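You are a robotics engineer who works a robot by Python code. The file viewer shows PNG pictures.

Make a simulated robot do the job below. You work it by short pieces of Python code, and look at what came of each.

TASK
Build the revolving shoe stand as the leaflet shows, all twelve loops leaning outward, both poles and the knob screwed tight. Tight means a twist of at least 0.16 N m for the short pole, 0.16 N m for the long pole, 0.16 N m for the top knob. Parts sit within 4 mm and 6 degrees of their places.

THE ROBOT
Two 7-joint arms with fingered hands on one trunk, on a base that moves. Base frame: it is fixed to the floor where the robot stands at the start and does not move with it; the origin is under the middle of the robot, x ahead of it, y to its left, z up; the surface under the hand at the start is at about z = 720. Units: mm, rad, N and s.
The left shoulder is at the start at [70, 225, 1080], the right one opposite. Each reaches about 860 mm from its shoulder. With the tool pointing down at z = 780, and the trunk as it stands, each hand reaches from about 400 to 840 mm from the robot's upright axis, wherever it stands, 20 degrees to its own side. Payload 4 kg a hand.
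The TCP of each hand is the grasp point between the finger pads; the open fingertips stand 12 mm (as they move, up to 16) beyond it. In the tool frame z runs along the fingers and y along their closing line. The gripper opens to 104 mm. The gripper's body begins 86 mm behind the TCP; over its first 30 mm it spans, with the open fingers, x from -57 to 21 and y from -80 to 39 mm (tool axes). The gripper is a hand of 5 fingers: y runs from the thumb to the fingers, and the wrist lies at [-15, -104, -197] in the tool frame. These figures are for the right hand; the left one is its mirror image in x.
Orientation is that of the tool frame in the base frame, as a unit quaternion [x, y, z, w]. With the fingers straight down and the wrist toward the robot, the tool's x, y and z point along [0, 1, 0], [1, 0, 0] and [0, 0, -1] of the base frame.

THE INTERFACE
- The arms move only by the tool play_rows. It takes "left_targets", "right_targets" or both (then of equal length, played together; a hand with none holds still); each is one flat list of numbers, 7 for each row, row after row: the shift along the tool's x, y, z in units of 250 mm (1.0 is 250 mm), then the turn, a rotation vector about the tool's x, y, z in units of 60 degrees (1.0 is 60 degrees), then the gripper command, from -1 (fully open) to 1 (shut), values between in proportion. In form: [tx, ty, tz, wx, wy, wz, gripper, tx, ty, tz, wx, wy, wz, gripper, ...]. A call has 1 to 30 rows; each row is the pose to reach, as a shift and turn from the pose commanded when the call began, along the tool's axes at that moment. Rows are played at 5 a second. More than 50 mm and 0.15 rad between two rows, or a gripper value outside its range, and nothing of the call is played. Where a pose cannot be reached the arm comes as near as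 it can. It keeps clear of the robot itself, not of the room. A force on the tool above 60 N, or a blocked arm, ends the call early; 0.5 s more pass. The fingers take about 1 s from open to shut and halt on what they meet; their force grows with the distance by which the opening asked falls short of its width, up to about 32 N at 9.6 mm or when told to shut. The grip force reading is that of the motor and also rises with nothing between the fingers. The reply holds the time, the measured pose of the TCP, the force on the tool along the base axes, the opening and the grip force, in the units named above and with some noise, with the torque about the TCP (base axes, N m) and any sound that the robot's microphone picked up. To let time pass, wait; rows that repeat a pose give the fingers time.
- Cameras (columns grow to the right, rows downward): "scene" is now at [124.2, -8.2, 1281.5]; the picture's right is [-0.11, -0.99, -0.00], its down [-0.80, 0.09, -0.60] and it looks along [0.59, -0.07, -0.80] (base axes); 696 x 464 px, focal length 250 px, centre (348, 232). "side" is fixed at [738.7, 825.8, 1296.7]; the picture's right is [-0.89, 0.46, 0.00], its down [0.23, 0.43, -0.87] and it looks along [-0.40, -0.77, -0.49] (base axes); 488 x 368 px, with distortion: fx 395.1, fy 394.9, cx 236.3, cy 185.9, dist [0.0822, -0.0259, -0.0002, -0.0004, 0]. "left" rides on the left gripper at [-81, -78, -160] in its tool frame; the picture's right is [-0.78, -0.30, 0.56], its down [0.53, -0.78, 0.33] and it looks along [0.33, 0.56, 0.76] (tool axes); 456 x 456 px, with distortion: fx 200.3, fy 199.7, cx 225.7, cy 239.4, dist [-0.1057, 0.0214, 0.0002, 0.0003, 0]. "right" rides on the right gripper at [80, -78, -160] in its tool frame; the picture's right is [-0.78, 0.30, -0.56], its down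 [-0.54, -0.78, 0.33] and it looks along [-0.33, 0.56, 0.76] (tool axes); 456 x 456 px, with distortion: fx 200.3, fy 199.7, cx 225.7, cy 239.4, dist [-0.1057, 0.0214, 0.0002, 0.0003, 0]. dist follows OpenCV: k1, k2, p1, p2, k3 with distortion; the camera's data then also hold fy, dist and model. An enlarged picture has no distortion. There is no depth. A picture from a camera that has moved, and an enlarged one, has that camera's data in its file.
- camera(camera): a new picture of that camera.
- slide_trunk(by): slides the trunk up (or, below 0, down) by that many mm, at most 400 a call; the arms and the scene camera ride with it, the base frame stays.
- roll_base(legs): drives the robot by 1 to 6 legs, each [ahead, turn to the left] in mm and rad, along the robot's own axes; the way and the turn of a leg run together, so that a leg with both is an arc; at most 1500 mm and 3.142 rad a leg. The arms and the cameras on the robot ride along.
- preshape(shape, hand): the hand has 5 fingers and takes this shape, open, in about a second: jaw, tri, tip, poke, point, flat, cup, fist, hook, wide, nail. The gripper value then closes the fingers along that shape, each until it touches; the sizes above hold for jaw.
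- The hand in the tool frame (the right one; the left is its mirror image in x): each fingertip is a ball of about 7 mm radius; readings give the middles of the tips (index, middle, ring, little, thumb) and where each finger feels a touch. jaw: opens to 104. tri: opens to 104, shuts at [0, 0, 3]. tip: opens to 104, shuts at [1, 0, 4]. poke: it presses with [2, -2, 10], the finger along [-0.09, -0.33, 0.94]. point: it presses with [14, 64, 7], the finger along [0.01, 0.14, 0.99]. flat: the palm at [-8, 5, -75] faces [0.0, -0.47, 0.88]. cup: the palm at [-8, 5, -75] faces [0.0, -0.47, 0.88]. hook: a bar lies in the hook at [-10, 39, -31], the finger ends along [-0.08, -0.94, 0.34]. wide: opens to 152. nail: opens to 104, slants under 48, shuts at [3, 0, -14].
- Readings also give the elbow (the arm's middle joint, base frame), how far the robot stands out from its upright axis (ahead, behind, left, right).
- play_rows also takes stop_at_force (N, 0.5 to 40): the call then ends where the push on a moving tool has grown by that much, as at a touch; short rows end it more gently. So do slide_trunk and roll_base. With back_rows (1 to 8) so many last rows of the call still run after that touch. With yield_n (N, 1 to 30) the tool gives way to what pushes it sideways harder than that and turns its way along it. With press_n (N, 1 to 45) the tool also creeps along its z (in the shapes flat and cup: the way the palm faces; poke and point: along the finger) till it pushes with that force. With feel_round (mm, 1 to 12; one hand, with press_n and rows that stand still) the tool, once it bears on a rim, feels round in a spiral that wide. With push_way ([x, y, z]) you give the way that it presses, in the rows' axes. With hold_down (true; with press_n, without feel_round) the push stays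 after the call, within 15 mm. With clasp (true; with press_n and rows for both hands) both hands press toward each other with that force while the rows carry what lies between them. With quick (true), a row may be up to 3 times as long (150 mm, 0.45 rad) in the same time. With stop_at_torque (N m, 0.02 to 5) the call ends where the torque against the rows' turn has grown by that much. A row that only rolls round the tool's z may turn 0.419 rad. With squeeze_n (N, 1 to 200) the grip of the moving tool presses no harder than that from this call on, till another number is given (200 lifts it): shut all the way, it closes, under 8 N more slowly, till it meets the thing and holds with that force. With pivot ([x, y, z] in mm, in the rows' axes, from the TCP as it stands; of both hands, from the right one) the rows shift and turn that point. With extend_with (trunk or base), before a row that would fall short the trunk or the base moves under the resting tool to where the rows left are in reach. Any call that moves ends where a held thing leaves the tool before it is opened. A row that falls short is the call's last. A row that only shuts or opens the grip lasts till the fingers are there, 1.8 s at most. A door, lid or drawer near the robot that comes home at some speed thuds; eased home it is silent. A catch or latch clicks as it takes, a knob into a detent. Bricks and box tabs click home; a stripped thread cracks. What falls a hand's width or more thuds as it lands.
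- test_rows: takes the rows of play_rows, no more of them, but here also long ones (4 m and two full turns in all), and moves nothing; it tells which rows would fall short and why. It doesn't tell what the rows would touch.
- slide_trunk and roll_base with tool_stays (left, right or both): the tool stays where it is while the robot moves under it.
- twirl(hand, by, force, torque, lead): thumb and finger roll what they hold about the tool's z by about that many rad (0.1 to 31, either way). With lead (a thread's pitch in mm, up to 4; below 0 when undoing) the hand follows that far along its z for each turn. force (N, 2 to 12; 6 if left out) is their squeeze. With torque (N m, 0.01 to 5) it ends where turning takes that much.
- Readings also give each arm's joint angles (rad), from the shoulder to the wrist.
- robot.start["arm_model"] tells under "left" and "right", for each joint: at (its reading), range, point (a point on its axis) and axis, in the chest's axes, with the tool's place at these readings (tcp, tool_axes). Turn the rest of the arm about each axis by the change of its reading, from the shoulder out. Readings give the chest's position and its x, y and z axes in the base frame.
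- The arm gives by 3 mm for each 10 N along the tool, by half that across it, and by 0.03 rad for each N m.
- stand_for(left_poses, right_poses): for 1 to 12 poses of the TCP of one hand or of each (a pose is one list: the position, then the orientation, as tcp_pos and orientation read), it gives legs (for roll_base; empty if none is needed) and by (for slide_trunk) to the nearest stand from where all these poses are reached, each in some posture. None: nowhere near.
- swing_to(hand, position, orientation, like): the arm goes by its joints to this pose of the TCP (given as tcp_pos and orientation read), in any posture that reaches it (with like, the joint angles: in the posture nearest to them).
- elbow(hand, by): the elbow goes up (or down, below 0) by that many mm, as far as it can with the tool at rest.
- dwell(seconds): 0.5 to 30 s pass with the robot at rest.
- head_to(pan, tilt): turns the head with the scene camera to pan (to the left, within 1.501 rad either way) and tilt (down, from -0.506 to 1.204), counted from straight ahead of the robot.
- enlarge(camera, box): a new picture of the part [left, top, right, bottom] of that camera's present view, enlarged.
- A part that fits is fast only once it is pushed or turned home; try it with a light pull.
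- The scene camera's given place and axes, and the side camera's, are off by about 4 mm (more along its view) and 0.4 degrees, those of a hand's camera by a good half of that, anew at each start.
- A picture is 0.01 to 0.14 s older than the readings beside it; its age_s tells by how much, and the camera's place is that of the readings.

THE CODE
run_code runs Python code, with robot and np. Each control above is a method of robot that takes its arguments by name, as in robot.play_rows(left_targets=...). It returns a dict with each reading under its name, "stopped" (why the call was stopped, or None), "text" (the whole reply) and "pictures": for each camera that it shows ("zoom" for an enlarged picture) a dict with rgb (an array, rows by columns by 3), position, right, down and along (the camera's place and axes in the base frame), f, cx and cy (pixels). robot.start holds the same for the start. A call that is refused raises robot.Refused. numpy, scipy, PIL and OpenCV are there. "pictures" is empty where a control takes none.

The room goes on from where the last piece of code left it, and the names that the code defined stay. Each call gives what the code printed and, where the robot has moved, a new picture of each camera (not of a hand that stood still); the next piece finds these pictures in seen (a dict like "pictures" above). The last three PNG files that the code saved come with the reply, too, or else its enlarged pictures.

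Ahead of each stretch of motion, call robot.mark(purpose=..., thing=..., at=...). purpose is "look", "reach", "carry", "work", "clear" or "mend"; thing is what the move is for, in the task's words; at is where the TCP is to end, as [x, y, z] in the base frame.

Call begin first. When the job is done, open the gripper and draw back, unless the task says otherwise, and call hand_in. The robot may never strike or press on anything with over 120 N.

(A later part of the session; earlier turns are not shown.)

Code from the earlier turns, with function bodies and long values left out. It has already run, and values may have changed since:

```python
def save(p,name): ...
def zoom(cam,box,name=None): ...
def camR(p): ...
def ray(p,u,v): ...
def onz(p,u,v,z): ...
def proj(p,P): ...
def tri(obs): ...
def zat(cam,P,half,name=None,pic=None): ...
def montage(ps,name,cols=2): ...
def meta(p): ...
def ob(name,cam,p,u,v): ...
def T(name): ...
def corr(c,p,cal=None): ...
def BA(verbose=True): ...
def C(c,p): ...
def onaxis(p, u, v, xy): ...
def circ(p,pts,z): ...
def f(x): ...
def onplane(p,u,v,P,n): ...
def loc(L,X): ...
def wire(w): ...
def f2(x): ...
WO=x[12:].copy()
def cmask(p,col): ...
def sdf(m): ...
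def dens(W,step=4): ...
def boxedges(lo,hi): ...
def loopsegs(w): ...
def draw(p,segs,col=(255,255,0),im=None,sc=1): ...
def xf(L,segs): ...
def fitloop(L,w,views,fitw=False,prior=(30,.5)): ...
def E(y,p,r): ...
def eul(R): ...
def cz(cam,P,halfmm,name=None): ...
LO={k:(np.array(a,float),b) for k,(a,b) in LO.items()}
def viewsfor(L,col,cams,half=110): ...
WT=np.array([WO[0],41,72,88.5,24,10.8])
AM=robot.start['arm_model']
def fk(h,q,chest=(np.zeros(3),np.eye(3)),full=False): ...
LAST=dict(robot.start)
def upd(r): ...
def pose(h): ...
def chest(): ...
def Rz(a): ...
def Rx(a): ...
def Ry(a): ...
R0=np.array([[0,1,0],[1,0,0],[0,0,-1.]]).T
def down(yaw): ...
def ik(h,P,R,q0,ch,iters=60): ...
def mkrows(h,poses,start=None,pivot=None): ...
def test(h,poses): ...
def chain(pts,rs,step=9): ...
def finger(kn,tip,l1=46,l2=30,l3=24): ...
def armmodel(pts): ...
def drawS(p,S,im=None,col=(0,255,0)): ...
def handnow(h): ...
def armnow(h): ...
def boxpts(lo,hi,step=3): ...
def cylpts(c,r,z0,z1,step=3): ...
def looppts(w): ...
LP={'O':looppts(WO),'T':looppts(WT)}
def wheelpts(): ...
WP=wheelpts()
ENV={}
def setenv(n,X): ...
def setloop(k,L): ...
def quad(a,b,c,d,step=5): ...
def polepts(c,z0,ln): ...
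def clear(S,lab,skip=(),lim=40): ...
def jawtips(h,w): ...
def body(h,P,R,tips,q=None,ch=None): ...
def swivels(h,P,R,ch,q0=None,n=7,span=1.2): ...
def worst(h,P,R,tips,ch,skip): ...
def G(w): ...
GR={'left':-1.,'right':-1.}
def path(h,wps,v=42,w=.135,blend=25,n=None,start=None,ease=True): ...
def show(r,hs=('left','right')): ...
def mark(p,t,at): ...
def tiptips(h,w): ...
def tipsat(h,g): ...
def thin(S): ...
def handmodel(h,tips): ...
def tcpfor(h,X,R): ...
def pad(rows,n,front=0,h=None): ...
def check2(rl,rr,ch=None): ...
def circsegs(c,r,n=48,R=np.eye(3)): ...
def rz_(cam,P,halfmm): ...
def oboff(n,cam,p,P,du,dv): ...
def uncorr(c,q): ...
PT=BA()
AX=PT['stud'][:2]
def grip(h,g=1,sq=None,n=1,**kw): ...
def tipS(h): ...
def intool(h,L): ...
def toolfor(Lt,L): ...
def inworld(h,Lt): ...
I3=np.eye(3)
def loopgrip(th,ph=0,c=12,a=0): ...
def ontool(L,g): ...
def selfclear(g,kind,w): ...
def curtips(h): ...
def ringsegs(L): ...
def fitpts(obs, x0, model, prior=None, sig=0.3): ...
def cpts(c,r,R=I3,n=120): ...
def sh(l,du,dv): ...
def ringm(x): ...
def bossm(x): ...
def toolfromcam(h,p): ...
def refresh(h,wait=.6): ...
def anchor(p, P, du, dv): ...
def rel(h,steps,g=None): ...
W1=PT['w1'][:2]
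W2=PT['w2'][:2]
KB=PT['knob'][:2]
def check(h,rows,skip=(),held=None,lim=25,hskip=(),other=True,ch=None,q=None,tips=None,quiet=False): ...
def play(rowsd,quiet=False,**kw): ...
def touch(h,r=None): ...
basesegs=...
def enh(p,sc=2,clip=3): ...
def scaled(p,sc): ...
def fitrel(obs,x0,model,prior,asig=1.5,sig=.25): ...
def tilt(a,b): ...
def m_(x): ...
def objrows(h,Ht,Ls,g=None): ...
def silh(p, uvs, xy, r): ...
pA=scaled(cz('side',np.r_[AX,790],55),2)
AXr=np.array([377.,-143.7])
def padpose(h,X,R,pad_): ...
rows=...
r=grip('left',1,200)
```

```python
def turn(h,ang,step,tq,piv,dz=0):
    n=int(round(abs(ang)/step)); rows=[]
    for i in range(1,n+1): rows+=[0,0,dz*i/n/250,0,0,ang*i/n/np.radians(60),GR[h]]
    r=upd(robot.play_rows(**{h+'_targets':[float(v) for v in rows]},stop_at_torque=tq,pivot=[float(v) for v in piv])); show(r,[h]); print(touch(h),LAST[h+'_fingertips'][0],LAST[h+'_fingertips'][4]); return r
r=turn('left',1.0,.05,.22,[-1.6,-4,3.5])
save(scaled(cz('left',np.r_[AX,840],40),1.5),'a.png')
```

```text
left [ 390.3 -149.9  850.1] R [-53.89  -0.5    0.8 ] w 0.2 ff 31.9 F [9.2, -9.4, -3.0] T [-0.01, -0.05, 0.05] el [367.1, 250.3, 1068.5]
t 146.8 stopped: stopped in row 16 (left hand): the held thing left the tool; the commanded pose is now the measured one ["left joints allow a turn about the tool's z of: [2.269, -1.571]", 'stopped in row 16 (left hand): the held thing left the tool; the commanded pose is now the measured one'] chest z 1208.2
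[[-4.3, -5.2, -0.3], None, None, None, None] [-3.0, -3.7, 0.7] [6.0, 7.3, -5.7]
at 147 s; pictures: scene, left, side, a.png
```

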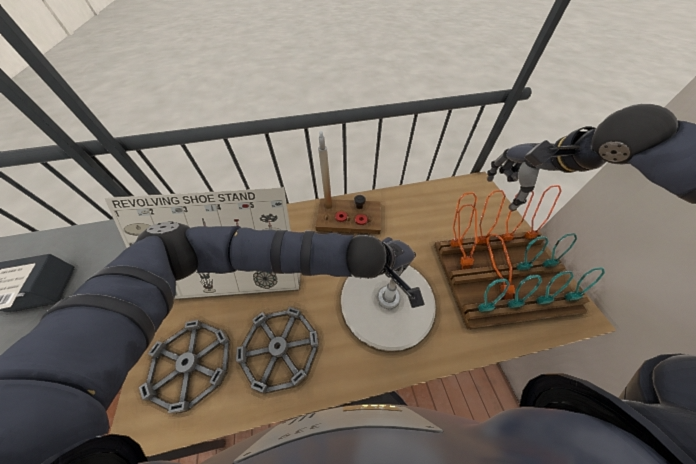

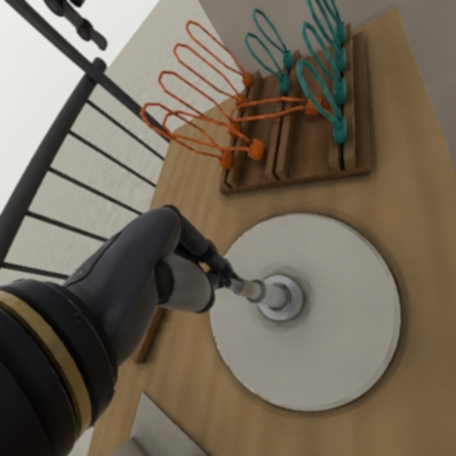

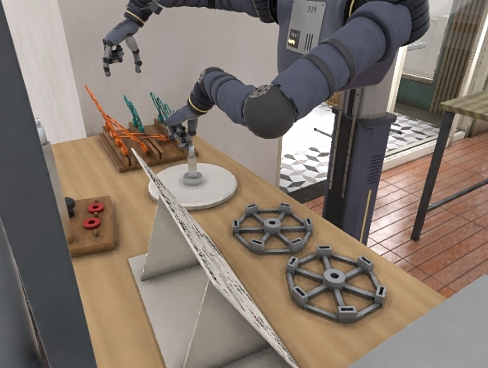

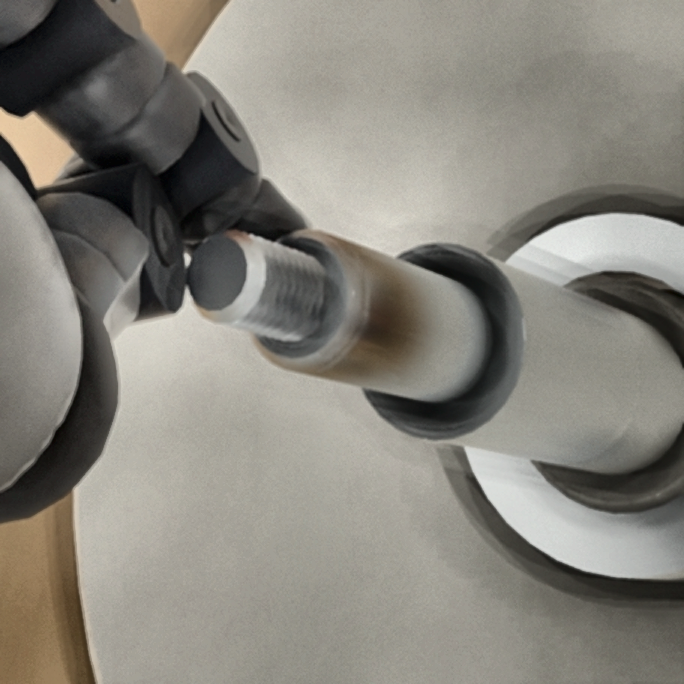

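```python
mark('mend','short pole',np.r_[AX,813])
P,R=pose('left')
r=play({'left':[(P+[4,-3,0],R,1),(P+[8,-3,8],R,1),(P+[8,-3,22],R,G(8)),(P+[2,0,36],R,G(20)),(P+[-8,4,42],R,G(40))]})
r=upd(robot.preshape(shape='tri',hand='left')); GR['left']=-1; show(r,['left']); print(LAST['left_fingertips'])
def standsegs(): return basesegs()+circsegs(np.r_[AX,820.3],12.5)+circsegs(np.r_[AX,870.3],4.2)+circsegs(np.r_[AX,740.3],114)
ZZ={c:rz_(c,np.r_[AX,810],90) for c in('scene','side','left')}
montage([draw(C(c,p),standsegs(),(0,255,0)) for c,p in ZZ.items()],'a.png')
```

```text
left [ 376.2 -144.4  892.7] R [-53.89  -0.25   0.76] w 33.7 ff 0.0 F [-0.2, 0.5, 0.9] T [0.01, 0.02, 0.01] el [374.7, 256.9, 1085.8]
t 148.3 stopped: None ["left joints allow a turn about the tool's z of: [2.618, -1.745]"] chest z 1210.3
left [ 376.3 -144.3  892.7] R [-53.89  -0.14   0.8 ] w 97.4 ff 0.0 F [0.0, 0.2, -0.1] T [0.0, 0.02, -0.03] el [374.7, 256.9, 1085.8]
t 149.2 stopped: None [] chest z 1210.3
[[-7.8, 57.3, 3.2], [8.9, 55.1, 5.1], [24.9, -7.3, -54.5], [37.2, -7.8, -62.1], [-0.5, -57.1, 2.1]]
at 149 s; pictures: scene, left, side, a.png
```

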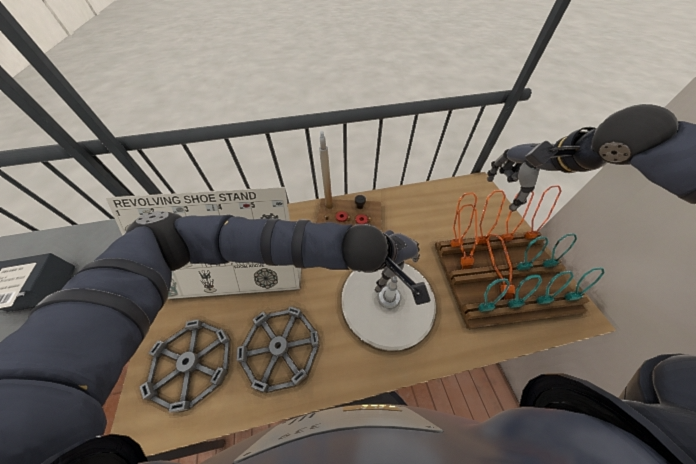

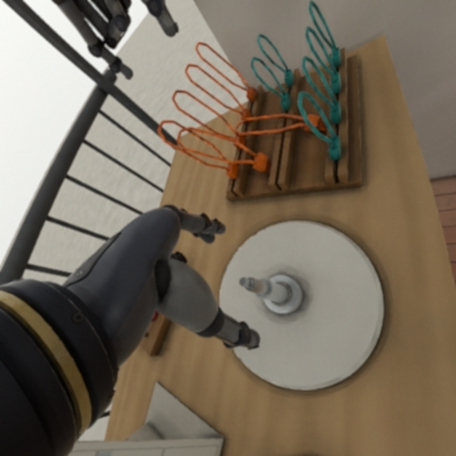

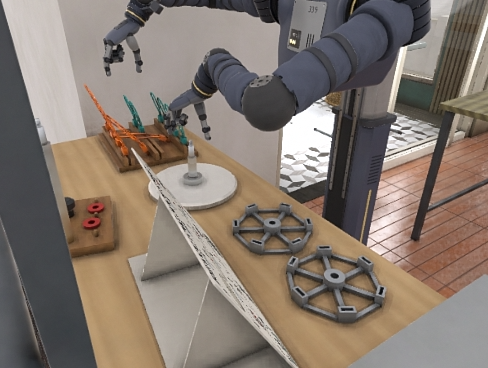

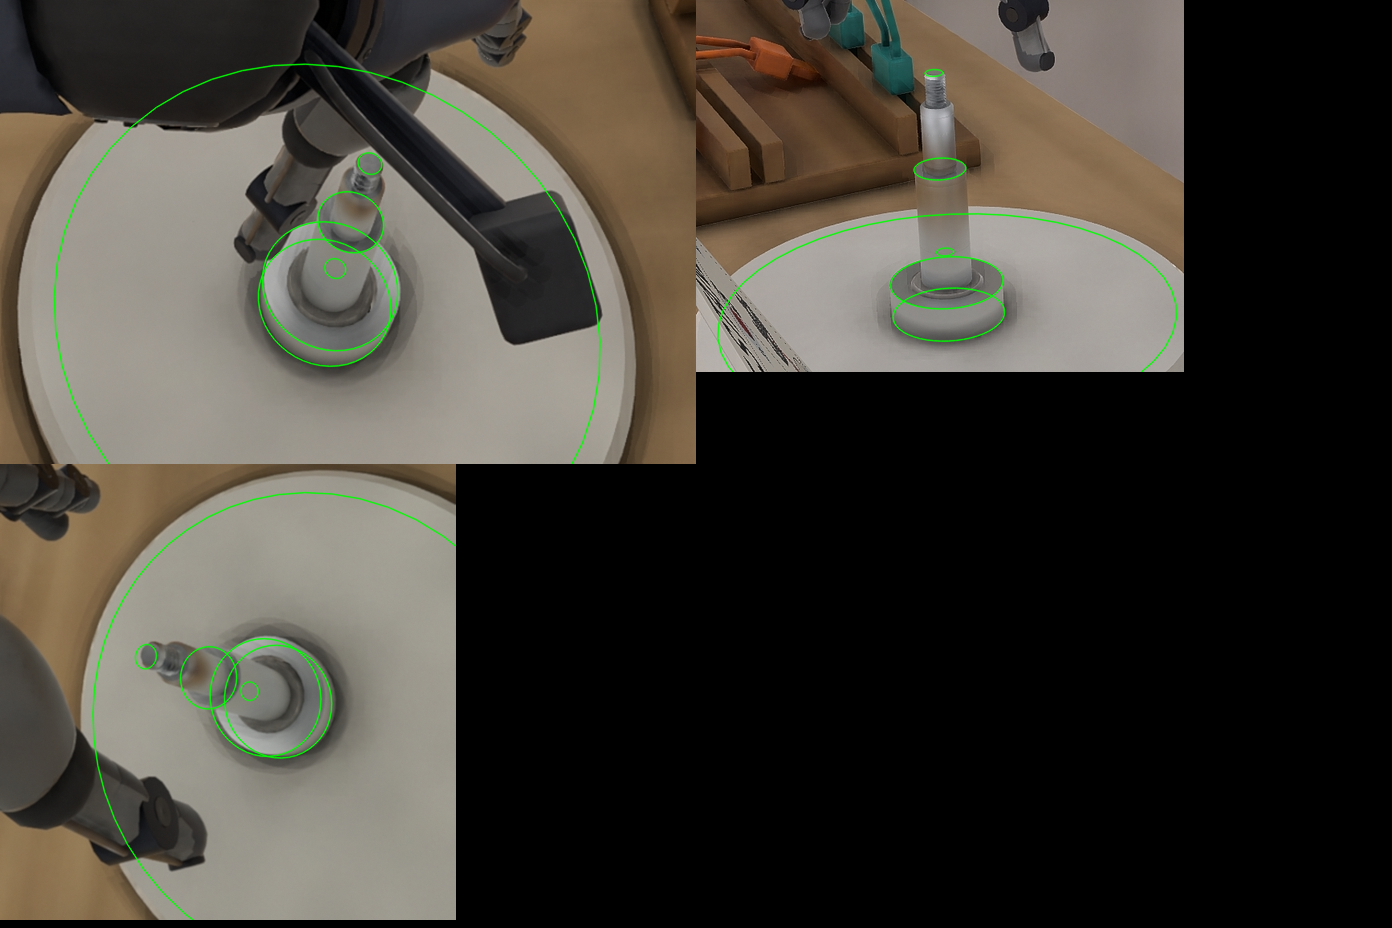

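```python
def tritips(h,w):
    y=7.3+w/2*.99
    t=np.array([[7.8,y,3.3],[-8.8,y-1,5],[-25,-7,-54.5],[-37,-8,-62],[0.4,-y-.3,2.3]])
    if h=='left': t[:,0]*=-1
    return t
def tipsat(h,g): return {'tip':tiptips,'nail':tiptips,'tri':tritips}.get(LAST[h+'_shape'],jawtips)(h,52*(1-g))
setenv('sp',polepts(AX,760.2,60))
rows=path('left',[padpose('left',np.r_[AXr,850],down(-20),[0,-1,3.8])+(G(55),),padpose('left',np.r_[AXr,810],down(-10),[0,-1,3.8])+(G(46),)],blend=20)
if check('left',rows):
    r=play({'left':rows}); r=grip('left',1,200); print(touch('left'),LAST['left_fingertips'])
```

```text
left 8 rows; ik err 0.2 joint margin 0.37 j 2 q [ 0.93 -0.03 -1.68  1.75  0.28 -1.63  1.6 ] elbow [ 334.32  194.49 1012.67] 
   {'sp': (4.2, 'th', 7.0)}
left [ 377.7 -141.7  814.8] R [-9.98  0.15 -0.18] w 40.7 ff 0.1 F [0.4, -0.3, -0.2] T [-0.02, 0.0, -0.04] el [332.4, 196.9, 1014.7]
t 151.7 stopped: None ["left joints allow a turn about the tool's z of: [1.396, -0.873]"] chest z 1208.6
left [ 378.1 -142.2  814.3] R [-10.07   0.15  -0.18] w 16.8 ff 22.2 F [-0.2, 1.0, 0.8] T [-0.03, -0.04, 0.02] el [332.4, 196.9, 1014.7]
t 153.4 stopped: None ["left joints allow a turn about the tool's z of: [1.396, -0.873]"] chest z 1208.6
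[-8.6, 10.8, 3.8] [-0.4, -22.3, 2.9]
[[-7.0, 7.6, 3.4], [5.8, 6.9, 3.4], None, None, [-0.2, -15.7, 3.3]] [[-8.6, 10.8, 3.8], [9.2, 10.2, 2.8], [25.7, -6.9, -55.8], [35.9, -7.1, -63.5], [-0.4, -22.3, 2.9]]
at 153 s; pictures: scene, left, side
```

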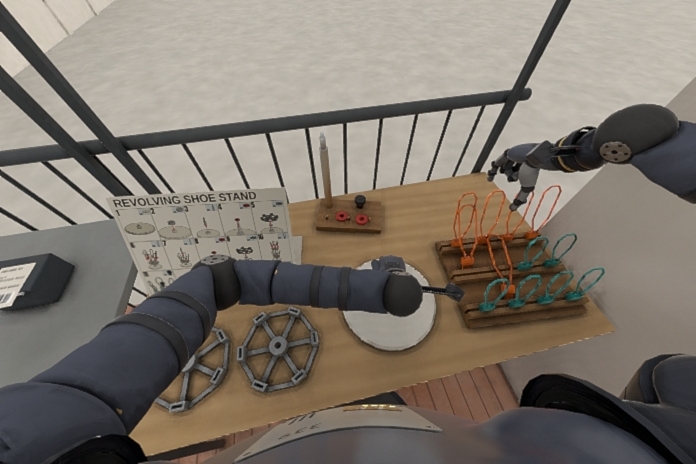

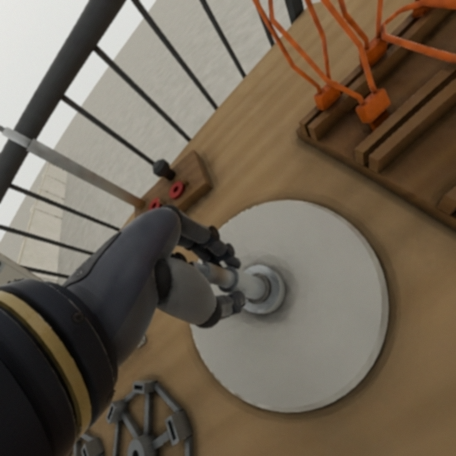

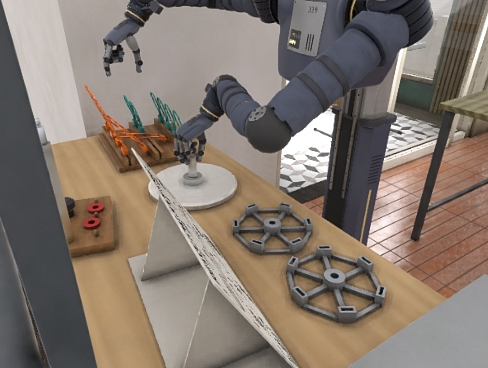

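```python
mark('work','short pole',np.r_[AX,814])
r=turn('left',.9,.04,.22,[-.6,-3.3,3.4]); print(r['text'][-400:])
```

```text
left [ 385.  -143.2  812.9] R [-25.58  -0.16   0.04] w 7.5 ff 31.8 F [10.3, -2.8, -0.1] T [-0.12, -0.04, 0.04] el [348.7, 223.0, 1030.7]
t 156.4 stopped: stopped in row 8 (left hand): the torque grew by the amount asked; the commanded pose is now the measured one ["left joints allow a turn about the tool's z of: [1.047, -1.047]", 'stopped in row 8 (left hand): the torque grew by the amount asked; the commanded pose is now the measured one'] chest z 1209.0
[[-9.1, 2.7, 3.3], None, None, None, [2.2, -10.9, -24.6]] [-10.6, 6.8, 2.8] [11.3, 1.7, -6.8]
.047, -1.047]
trunk travel left (down, up): [-704.0, 236.0]
robot x, y, heading: [0.6, -1.0, -0.0]
stands out: [538.0, 270.0, 308.0, 622.0]
chest position: [2.9, -0.9, 1209.0]
chest axes: [[1.0, -0.0003, -0.0023], [0.0003, 1.0, 0.001], [0.0023, -0.001, 1.0]]
head pan, tilt: [-0.112, 0.934]
stopped in row 8 (left hand): the torque grew by the amount asked; the commanded pose is now the measured one
at 156 s; pictures: scene, left, side
```

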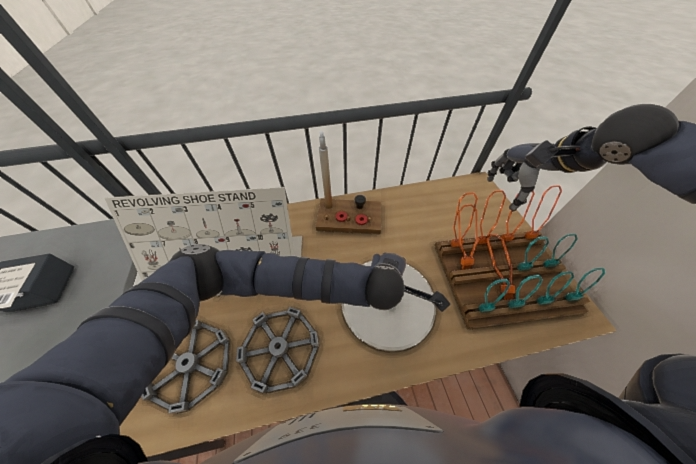

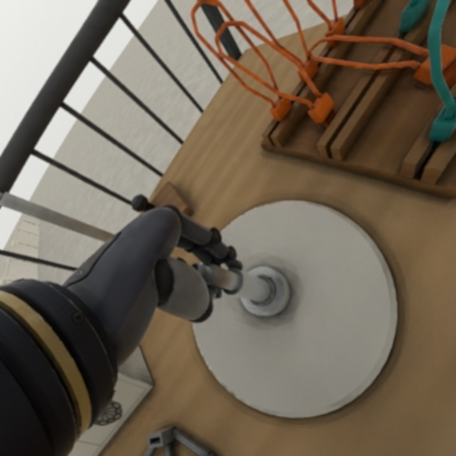

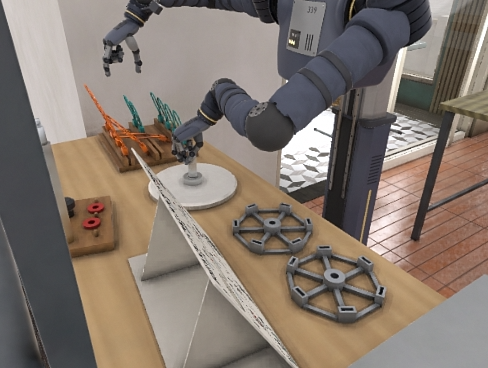

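```python
mark('mend','short pole',np.r_[AX,814])
P,R=pose('left')
T1=padpose('left',np.r_[AXr+[-.5,0],808],down(-8),[0,-3,3.5])
r=play({'left':[(P+R@[3,2,0],R,G(12)),(P+R@[4,1,0],R,G(30)),(P+R@[1,-3,0],down(-22),G(46)),(T1[0],down(-15),G(46)),T1+(G(44),)]})
r=grip('left',1,14); print(touch('left'))
def circ3(t):
    X=np.array([t[0],t[1],t[4]])[:,:2]; A=np.c_[2*X,np.ones(3)]; s=np.linalg.solve(A,(X**2).sum(1)); return s[:2]
pv=np.r_[circ3(touch('left')),3.4]; print(pv)
```

```text
left [ 372.7 -142.6  812.4] R [-8.6   0.07 -0.09] w 43.0 ff 0.1 F [-0.2, -0.4, 0.5] T [0.0, 0.02, 0.02] el [327.2, 192.8, 1005.7]
t 157.9 stopped: None ["left joints allow a turn about the tool's z of: [1.396, -0.873]"] chest z 1208.2
left [ 372.9 -142.2  812.1] R [-8.67  0.09  0.07] w 14.7 ff 10.8 F [0.8, -0.8, -0.9] T [-0.02, 0.01, 0.02] el [327.2, 192.8, 1005.7]
t 159.7 stopped: None ["left joints allow a turn about the tool's z of: [1.396, -0.873]"] chest z 1208.2
[-9.8, 16.0, 3.8] [0.6, -16.6, 3.4]
[[-7.5, 11.9, 3.6], [6.0, 11.8, 3.7], None, None, [0.1, -11.4, 3.3]]
[-0.83  1.19  3.4 ]
at 160 s; pictures: scene, left, side
```

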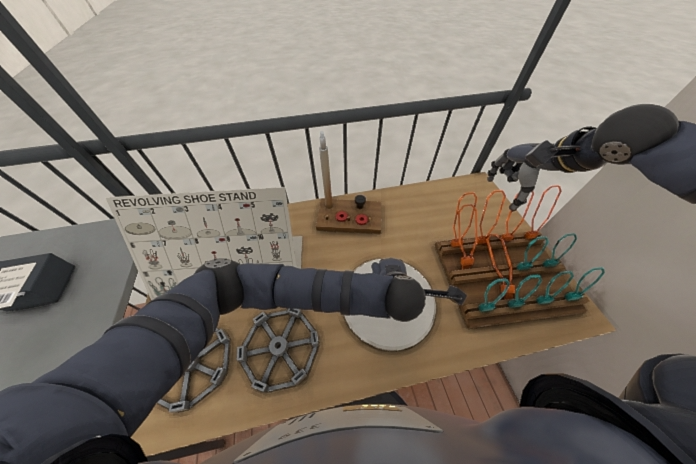

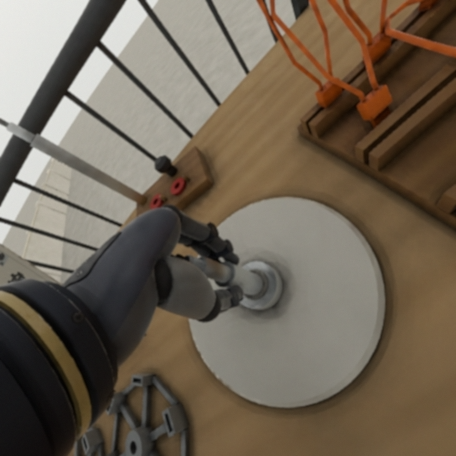

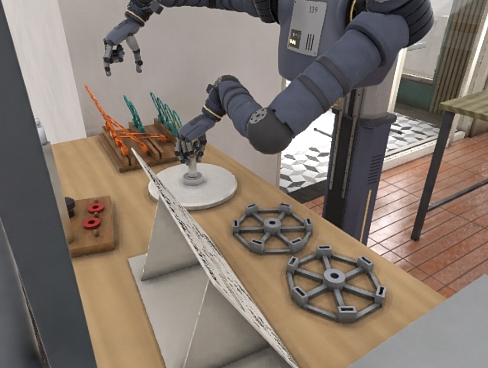

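```python
def axtorque(h,pv):
    P,R=pose(h); F=np.array(LAST[h+'_contact_force']); T_=np.array(LAST[h+'_wrist_torque']); return float((T_-np.cross(R@pv,F))[2])
def stepturn(h,pv,n,step=.05,goal=.22,ax=(0,0,1),thmax=5.5):
    t0=np.array(LAST[h+'_fingertips'])[4]
    for i in range(n):
        r=upd(robot.play_rows(**{h+'_targets':[0,0,0]+[float(a*step/np.radians(60)) for a in ax]+[float(GR[h])]},pivot=[float(v) for v in pv]))
        tq=axtorque(h,pv); f=np.array(LAST[h+'_fingertips'])
        print(i,'t',LAST['clock'],'yaw',round(eul(pose(h)[1]@R0.T)[0],1),'tq',round(tq,3),'F',LAST[h+'_contact_force'],'ff',LAST[h+'_finger_force'],'idx',f[0],'mid',f[1],'th',f[4],r['stopped'] or '',[l for l in r['text'].split('\n') if 'sound' in l or 'heard' in l])
        if tq>=goal or r['stopped'] or np.linalg.norm(f[4]-t0)>thmax or np.linalg.norm(LAST[h+'_contact_force'])>9: break
    return r
mark('work','short pole',np.r_[AX,812])
r=stepturn('left',pv,10)
```

```text
0 t 160.3 yaw -11.2 tq -0.546 F [-0.3, 0.9, 0.0] ff 12.2 idx [-9.8 16.   3.8] mid [ 9.3 15.1  3.9] th [  0.6 -16.6   3.4]  []
1 t 161.3 yaw -14.0 tq 1.059 F [-0.9, 0.0, -0.5] ff 13.7 idx [-9.8 16.   3.8] mid [ 9.6 14.2  2.7] th [ -0.5 -16.    2.7]  []
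at 161 s; pictures: scene, left, side
```

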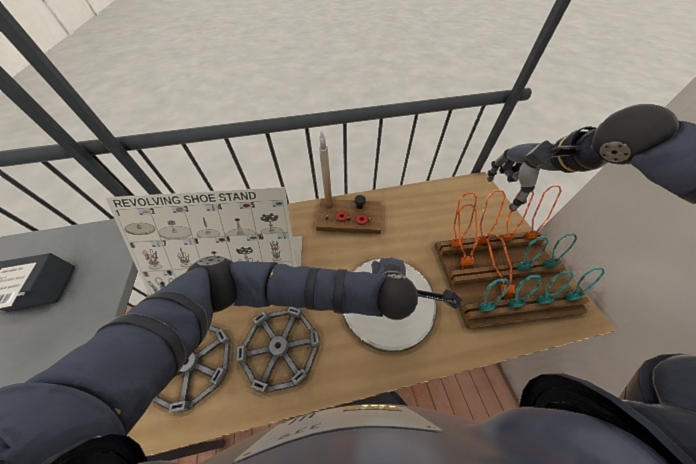

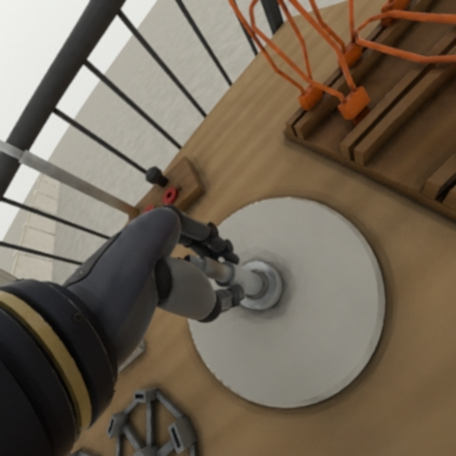

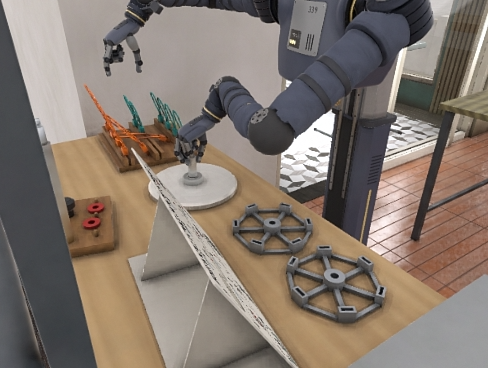

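```python
def axtorque(h,pv):
    P,R=pose(h); F=np.array(LAST[h+'_contact_force']); T_=np.array(LAST[h+'_wrist_torque']); return float((T_-np.cross(R@pv/1000,F))[2])
print(LAST['left_wrist_torque'])
r=stepturn('left',pv,10)
```

```text
[-0.04, 0.02, 0.06]
0 t 161.8 yaw -16.8 tq 0.121 F [-0.2, -0.8, -1.6] ff 13.7 idx [-9.8 16.   3.8] mid [ 9.6 14.2  2.7] th [ -2.3 -16.1   3.1]  []
1 t 162.2 yaw -19.7 tq 0.172 F [-1.3, 0.0, -1.5] ff 13.9 idx [-9.8 16.   3.8] mid [10.2 13.6  2.9] th [ -2.3 -16.1   3.1]  []
2 t 162.7 yaw -22.4 tq 0.172 F [-1.4, 0.1, -0.4] ff 14.0 idx [-9.8 16.   3.8] mid [10.2 13.6  2.9] th [ -2.3 -16.1   3.1]  []
3 t 163.3 yaw -25.6 tq 0.193 F [-1.6, -1.3, -1.0] ff 14.2 idx [-9.8 16.   3.8] mid [ 9.  13.3  3.2] th [ -2.3 -16.1   3.1]  []
4 t 164.0 yaw -28.2 tq 0.222 F [-1.0, -1.2, -0.6] ff 14.1 idx [-9.8 16.   3.8] mid [ 8.6 14.6  3.5] th [ -2.3 -16.1   3.1]  []
at 164 s; pictures: scene, left, side
```

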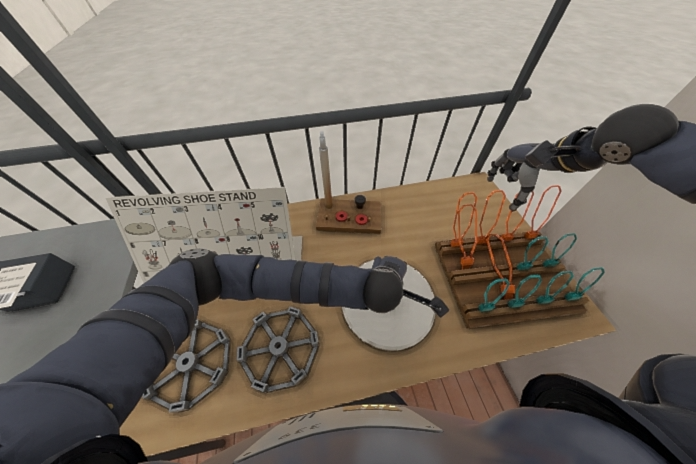

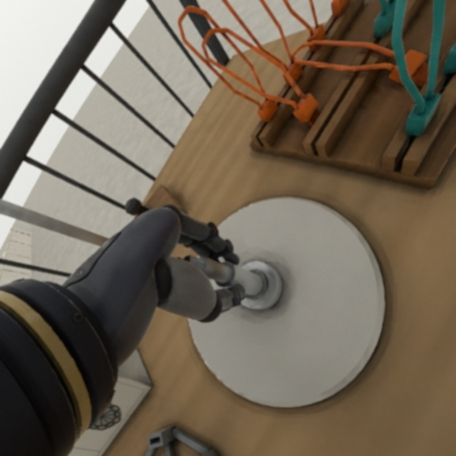

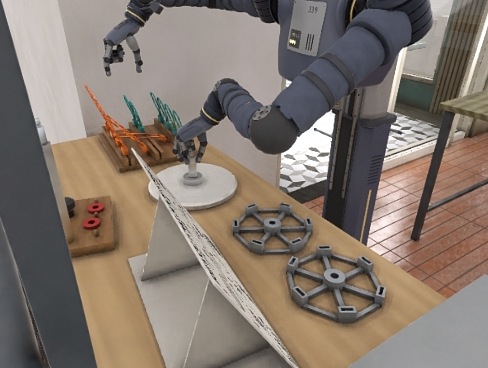

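```python
r=stepturn('left',pv,3,goal=.26)
```

```text
0 t 164.8 yaw -31.1 tq 0.078 F [1.5, 0.5, 0.5] ff 14.1 idx [-10.   16.    3.4] mid [ 9.4 13.7  3.9] th [  7.8 -14.1   2.3]  []
at 165 s; pictures: scene, side
```

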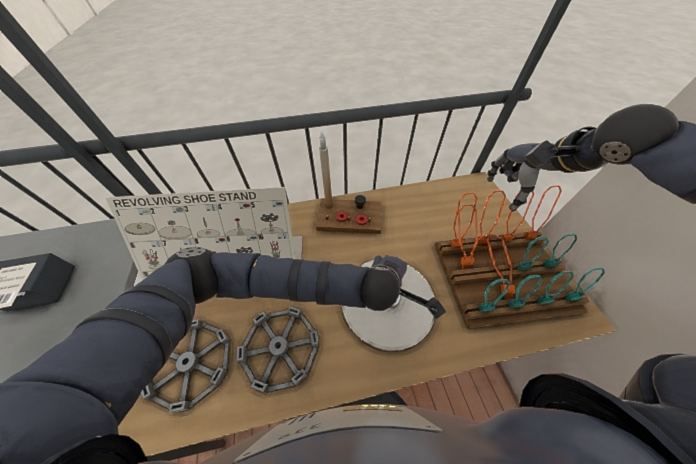

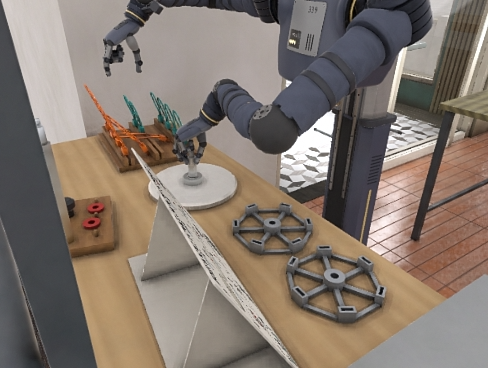

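```python
def socket(al,z): return (np.r_[AX+90*np.array([np.cos(np.radians(al)),np.sin(np.radians(al))]),z],Rz(al))
def evalstation(al,th,ph,nplaced,dz,z=853.8,kind='O',q0=None):
    saved=dict(ENV)
    for k in range(1,nplaced+1):
        L=socket(al-60*k,z); setenv('P%d'%k,LP[kind]@L[1].T+L[0])
    setenv('wh',WP@Rz(al).T+np.r_[AX,z])
    ch=(np.array([0.5,0,1080.+dz]),I3); g=loopgrip(th,ph,13)
    P,R=ontool(socket(al,z),g); out=[]
    for q,e,er,pts in swivels('right',P,R,ch,q0=q0,n=6)[::3]:
        c=clear(*body('right',P,R,tiptips('right',40),q,ch),skip=('wh',),lim=30); rg=np.array(AM['right']['range'])
        out.append((int(pts[3][2]),round(float(np.minimum(q-rg[:,0],rg[:,1]-q).min()),2),min([(v[0],k,v[1]) for k,v in c.items()]+[(30,'','')])))
    ENV.clear(); ENV.update(saved); return out
for dz in(130,250):
  for al in(0,30,60,90):
    print(dz,al,'5th',evalstation(al,12,0,4,dz)); print('      last',evalstation(al,27,10,5,dz))
```

```text
130 0 5th []
      last []
130 30 5th [(1091, 0.02, (-0.3, 'P2', 'arm')), (1091, 0.02, (-0.3, 'P2', 'arm')), (1091, 0.02, (-0.3, 'P2', 'arm')), (1215, 0.02, (24.0, 'P1', 'f0')), (1216, 0.02, (24.0, 'P1', 'f0'))]
      last [(880, 0.3, (-29.8, 'P4', 'arm')), (918, 0.15, (-39.8, 'P3', 'arm')), (1006, 0.18, (-22.3, 'P3', 'arm')), (1115, 0.16, (10.9, 'P2', 'arm')), (1156, 0.02, (13.1, 'P4', 'arm'))]
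130 60 5th [(880, 0.27, (-33.2, 'P4', 'arm')), (917, 0.09, (-39.9, 'P4', 'arm')), (1006, 0.11, (-46.4, 'P3', 'arm')), (1123, 0.28, (22.2, 'P3', 'arm')), (1255, 0.17, (24.0, 'P1', 'f0'))]
      last [(879, 0.22, (-38.4, 'P4', 'arm')), (929, 0.22, (-18.0, 'P4', 'arm')), (1023, 0.22, (-34.8, 'P3', 'arm')), (1128, 0.22, (1.4, 'P3', 'arm')), (1245, 0.08, (13.1, 'P4', 'arm'))]
130 90 5th [(880, 0.14, (3.6, 'P4', 'arm')), (927, 0.14, (-37.6, 'P4', 'arm')), (1020, 0.14, (-33.0, 'P4', 'arm')), (1131, 0.14, (9.7, 'P4', 'arm')), (1255, 0.14, (24.0, 'P1', 'f0'))]
      last [(886, 0.19, (-44.7, 'P4', 'arm')), (955, 0.19, (-39.4, 'P4', 'arm')), (1049, 0.19, (-15.5, 'P4', 'arm')), (1140, 0.19, (4.6, 'P4', 'arm')), (1237, 0.16, (13.1, 'P4', 'arm'))]
250 0 5th [(1117, 0.02, (18.4, 'P2', 'arm')), (1151, 0.02, (24.0, 'P1', 'f0')), (1151, 0.02, (24.0, 'P1', 'f0'))]
      last [(999, 0.4, (-48.9, 'P3', 'arm')), (1013, 0.25, (-32.1, 'P3', 'arm')), (1072, 0.17, (-19.0, 'P2', 'arm')), (1107, 0.02, (-1.9, 'P2', 'arm')), (1107, 0.02, (-1.9, 'P2', 'arm'))]
250 30 5th [(1001, 0.37, (-39.5, 'P4', 'arm')), (1015, 0.21, (-32.5, 'P3', 'arm')), (1076, 0.14, (-4.9, 'P3', 'arm')), (1165, 0.26, (24.0, 'P1', 'f0')), (1239, 0.02, (24.0, 'P1', 'f0'))]
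      last [(1000, 0.49, (-13.2, 'P4', 'arm')), (1018, 0.53, (-33.3, 'P3', 'arm')), (1084, 0.47, (-14.4, 'P3', 'arm')), (1170, 0.12, (13.1, 'P4', 'arm')), (1192, 0.02, (13.1, 'P4', 'arm'))]
250 60 5th [(1000, 0.49, (-24.7, 'P4', 'arm')), (1017, 0.48, (-35.1, 'P4', 'arm')), (1082, 0.4, (-2.3, 'P3', 'arm')), (1173, 0.46, (24.0, 'P1', 'f0')), (1277, 0.1, (24.0, 'P1', 'f0'))]
      last [(1003, 0.46, (-37.4, 'P4', 'arm')), (1033, 0.5, (-15.7, 'P4', 'arm')), (1101, 0.51, (-2.0, 'P3', 'arm')), (1181, 0.48, (13.1, 'P4', 'arm')), (1263, 0.02, (13.1, 'P4', 'arm'))]
250 90 5th [(1007, 0.42, (18.0, 'P4', 'arm')), (1035, 0.42, (-8.9, 'P4', 'arm')), (1099, 0.42, (-10.5, 'P4', 'arm')), (1181, 0.42, (17.0, 'P4', 'arm')), (1275, 0.04, (24.0, 'P1', 'f0'))]
      last [(1009, 0.48, (-34.2, 'P4', 'arm')), (1058, 0.48, (-26.7, 'P4', 'arm')), (1125, 0.48, (-8.3, 'P4', 'arm')), (1195, 0.48, (8.1, 'P4', 'arm')), (1268, 0.12, (13.1, 'P4', 'arm'))]
at 165 s; pictures: none, as the robot has not moved
```

```python
hubA=np.r_[PT['hubA'][:2],745.5]; setenv('whA',WP@Rz(35).T+hubA)
setenv('w1',cylpts(W1,20,744,753)); setenv('w2',cylpts(W2,20,744,753)); setenv('knob',np.r_[cylpts(KB,12.5,744,762),cylpts(KB,19.5,766,783),cylpts(KB,12,783,792)]); setenv('block',boxpts((-63,-109,722),(63,109,744.5))@Rz(-10.2).T+[691.5,-72.7,0])
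mark('clear','short pole',np.r_[hubA[:2],790])
r=grip('left',G(50),200)
r=upd(robot.preshape(shape='nail',hand='right')); GR['right']=-1; print(LAST['right_fingertips'],LAST['right_width'])
P,R=pose('left')
rowsL=path('left',[(P+[0,0,50],R),(P+[-10,20,85],R),([300,110,870],down(-8),G(66)),(np.r_[hubA[:2],785],down(-3))],blend=30)
Rw=down(-40)
rowsR=path('right',[([570,-240,990],down(-20),G(60)),(np.r_[W2+[-10,-8],860],Rw,G(50)),(np.r_[W2,800],Rw)],blend=50)
N=max(len(rowsL),len(rowsR)+3); rowsR=pad(rowsR,N,3,'right'); rowsL=pad(rowsL,N)
ok=check('right',rowsR,other=False)&check('left',rowsL,other=False); m=check2(rowsL,rowsR)
```

```text
left [ 375.  -141.8  811.9] R [-31.33   0.21  -0.14] w 49.9 ff 0.1 F [0.0, 0.4, 0.2] T [-0.02, 0.02, 0.0] el [346.1, 230.3, 1024.4]
t 167.1 stopped: None ["left joints allow a turn about the tool's z of: [1.047, -1.222]"] chest z 1208.4
[-8.7, 32.4, 4.2] [0.1, -33.4, 3.1]
[[-0.3, 56.5, 2.6], [-9.7, -4.7, -47.6], [-24.8, -7.2, -56.7], [-37.4, -7.9, -61.9], [-0.3, -60.4, 0.7]] 99.4
right 15 rows; ik err 0.1 joint margin 0.36 j 6 q [ 1.04  0.21 -1.33  1.11  0.4  -1.46  1.64] elbow [ 354.58 -276.06 1046.97] 
   {'knob': (18.7, 'f0', 14.0)}
left 15 rows; ik err 38.1 joint margin 0.02 j 4 q [ 0.79  0.92 -1.92  2.44 -0.14 -1.49  1.75] elbow [ 218.85  474.52 1051.15] 
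   {'sp': (4.6, 'f0', 1.5)}
arm-arm [199, 174, 156, 163, 176, 193, 212, 234, 261, 289, 307, 308, 294, 284, 279]
at 168 s; pictures: scene, right, left, side
```

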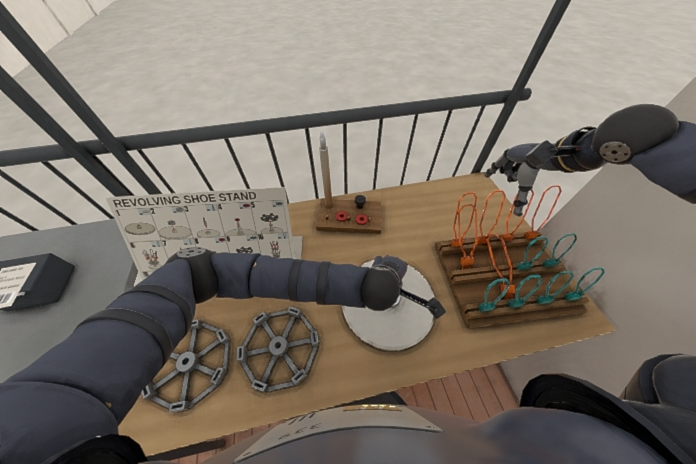

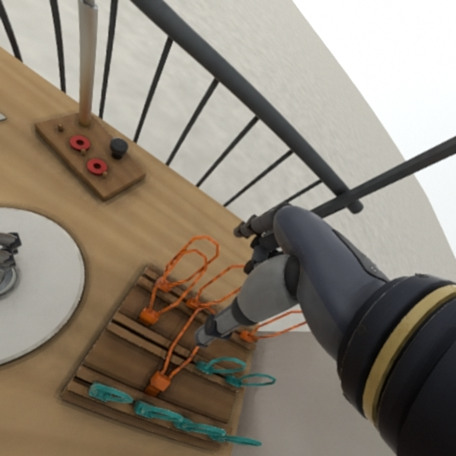

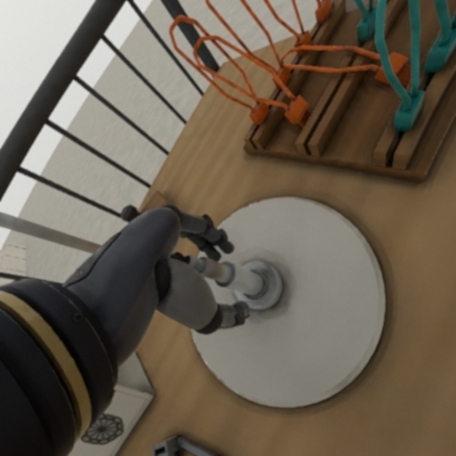

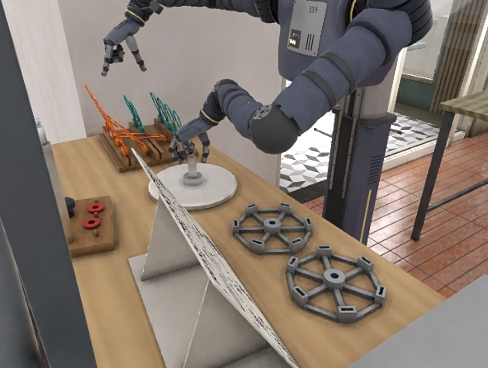

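```python
r=upd(robot.slide_trunk(by=70)); show(r)
P,R=pose('left')
rowsL=path('left',[(P+[0,2,18],R),([345,0,890],down(-45),G(66)),([300,130,840],down(-60)),(np.r_[hubA[:2],785],down(-63))],blend=30)
rowsR=path('right',[([570,-240,1020],down(-20),G(60)),(np.r_[W2+[-10,-8],860],Rw,G(50)),(np.r_[W2,790],Rw)],blend=50)
N=max(len(rowsL),len(rowsR)+1); rowsR=pad(rowsR,N,1,'right'); rowsL=pad(rowsL,N)
ok=check('right',rowsR,other=False)&check('left',rowsL,other=False); m=check2(rowsL,rowsR)
if ok and m>40:
    mark('reach','red washer',np.r_[W2,748])
    r=play({'left':rowsL,'right':rowsR}); print(LAST['right_fingertips'])
    def wheelsegs(L):
        s=circsegs([0,0,0],21.1)+circsegs([0,0,0],8.3)
        for k in range(6):
            for hw,ht in((11.4,3.2),(15,6.3)):
                c=[Rz(60*k)@np.array([90+a*ht,b*hw,0]) for a,b in((1,1),(1,-1),(-1,-1),(-1,1))]; s+=list(zip(c,c[1:]+c[:1]))
        return xf(L,s)
    a=cz('right',np.r_[W2,765],55); b=cz('left',hubA,110); c=cz('side',np.r_[W2,765],50)
    ws=circsegs(np.r_[W2,753.2],20)+circsegs(np.r_[W2,753.2],8.1)+circsegs(np.r_[W2,744.5],20)
    montage([drawS(a,tipS('right'),draw(a,ws)),draw(b,wheelsegs((hubA,Rz(35)))),drawS(c,tipS('right'),draw(c,ws))],'a.png',3)
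```

```text
left [ 374.5 -142.3  881.6] R [-31.33   0.21  -0.14] w 49.9 ff 0.1 F [0.7, 0.5, -1.8] T [0.04, -0.01, 0.01] el [343.6, 231.3, 1096.0]
right [ 479.5 -381.6 1090.1] R [ 4.94 -0.08 -0.08] w 98.7 ff 0.1 F [-0.1, 0.0, 0.0] T [-0.02, 0.01, 0.01] el [103.4, -552.8, 1273.9]
t 169.4 stopped: None [] chest z 1279.0
right 14 rows; ik err 0.2 joint margin 0.41 j 4 q [ 0.93  0.11 -1.31  0.85  0.3  -1.27  1.65] elbow [ 339.18 -241.92 1086.19] 
   {'knob': (13.0, 'f0', 13.0)}
left 14 rows; ik err 0.1 joint margin 0.23 j 4 q [ 0.97  1.04 -2.07  2.11  0.08 -0.43  0.81] elbow [ 216.68  499.83 1167.1 ] 
   {'sp': (17.3, 'f0', 0.5)}
arm-arm [204, 209, 225, 246, 271, 288, 297, 308, 324, 320, 306, 286, 273, 268]
left [286.9 155.  784.2] R [-63.18  -0.11   0.45] w 64.7 ff 0.1 F [0.0, 0.2, 0.2] T [0.01, 0.0, 0.0] el [215.2, 503.0, 1168.3]
right [ 655.4 -107.8  790.5] R [-40.05  -0.11  -0.3 ] w 42.8 ff 0.0 F [-0.3, -0.2, -0.6] T [0.03, 0.01, 0.03] el [338.7, -240.4, 1086.8]
t 172.7 stopped: None ["left joints allow a turn about the tool's z of: [0.524, -2.793]", "right joints allow a turn about the tool's z of: [0.349, -1.222]"] chest z 1280.5
[[2.2, 24.4, -12.6], [-9.3, -2.7, -50.8], [-24.4, -7.3, -58.5], [-35.5, -8.5, -65.1], [0.3, -25.8, -12.1]]
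at 173 s; pictures: scene, right, left, side, a.png
```

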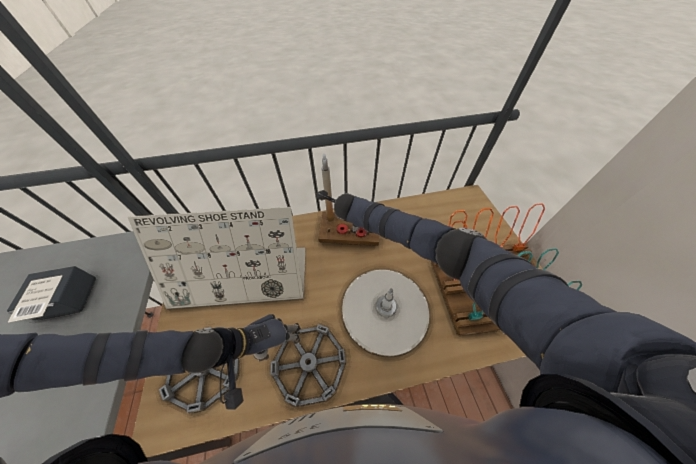

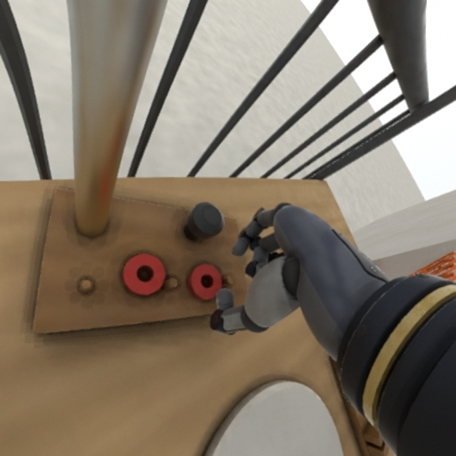

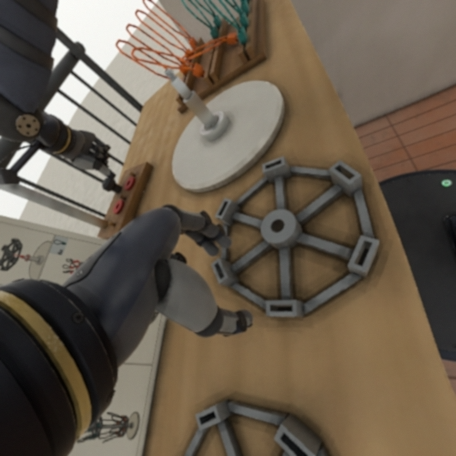

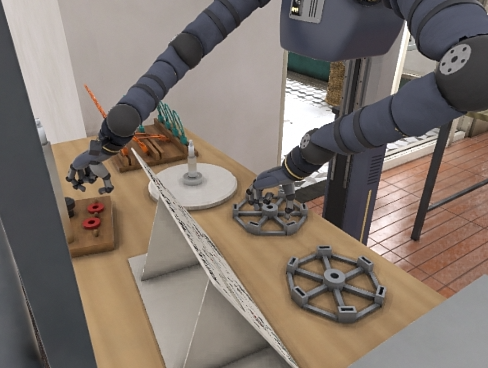

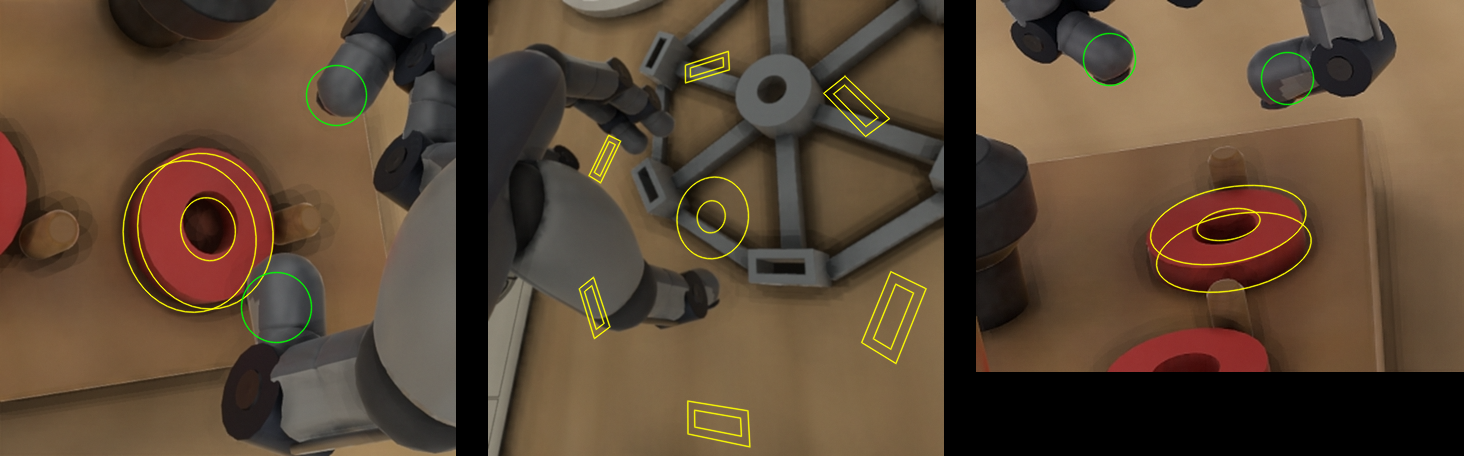

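```python
print(r['text'][-600:])
p1=C('scene',robot.camera(camera='scene')['pictures']['scene']); p2=C('side',robot.camera(camera='side')['pictures']['side']); p3=C('left',robot.camera(camera='left')['pictures']['left'])
X=onz(p3,277,225,745.5); print(X,onz(p1,309,361,745.5))
hubB=np.r_[PT['hubB'][:2],745.5]
a=cz('scene',X,125); b=cz('left',X,115); c=cz('side',(X+hubB)/2,190)
allsegs=wheelsegs((hubB,Rz(4.3)))+wheelsegs((hubA,Rz(35)))+standsegs()+sum([xf(LO[k],loopsegs(WO if k[0]=='O' else WT)) for k in LO],[])
montage([a,b],'a.png'); ZZ=dict(a=a,b=b)
d=C('side',zoom('side',[70,70,400,330])); save({'rgb':draw(d,allsegs,sc=2)},'b.png')
```

```text
2.6], [-9.3, -2.7, -50.8], [-24.4, -7.3, -58.5], [-35.5, -8.5, -65.1], [0.3, -25.8, -12.1]]
right_joint angles: [0.932, 0.103, -1.309, 0.843, 0.291, -1.269, 1.648]
right_elbow: [338.7, -240.4, 1086.8]
left joints allow a turn about the tool's z of: [0.524, -2.793]
right joints allow a turn about the tool's z of: [0.349, -1.222]
trunk travel left (down, up): [-774.0, 166.0]
robot x, y, heading: [0.4, -1.0, -0.0]
stands out: [711.0, 270.0, 575.0, 316.0]
chest position: [0.2, 0.1, 1280.5]
chest axes: [[1.0, 0.0, -0.0002], [0.0, 1.0, -0.0002], [0.0002, 0.0002, 1.0]]
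head pan, tilt: [-0.112, 0.934]
[255.13  85.03 745.5 ] [256.53  85.93 745.5 ]
at 173 s; pictures: a.png, b.png
```

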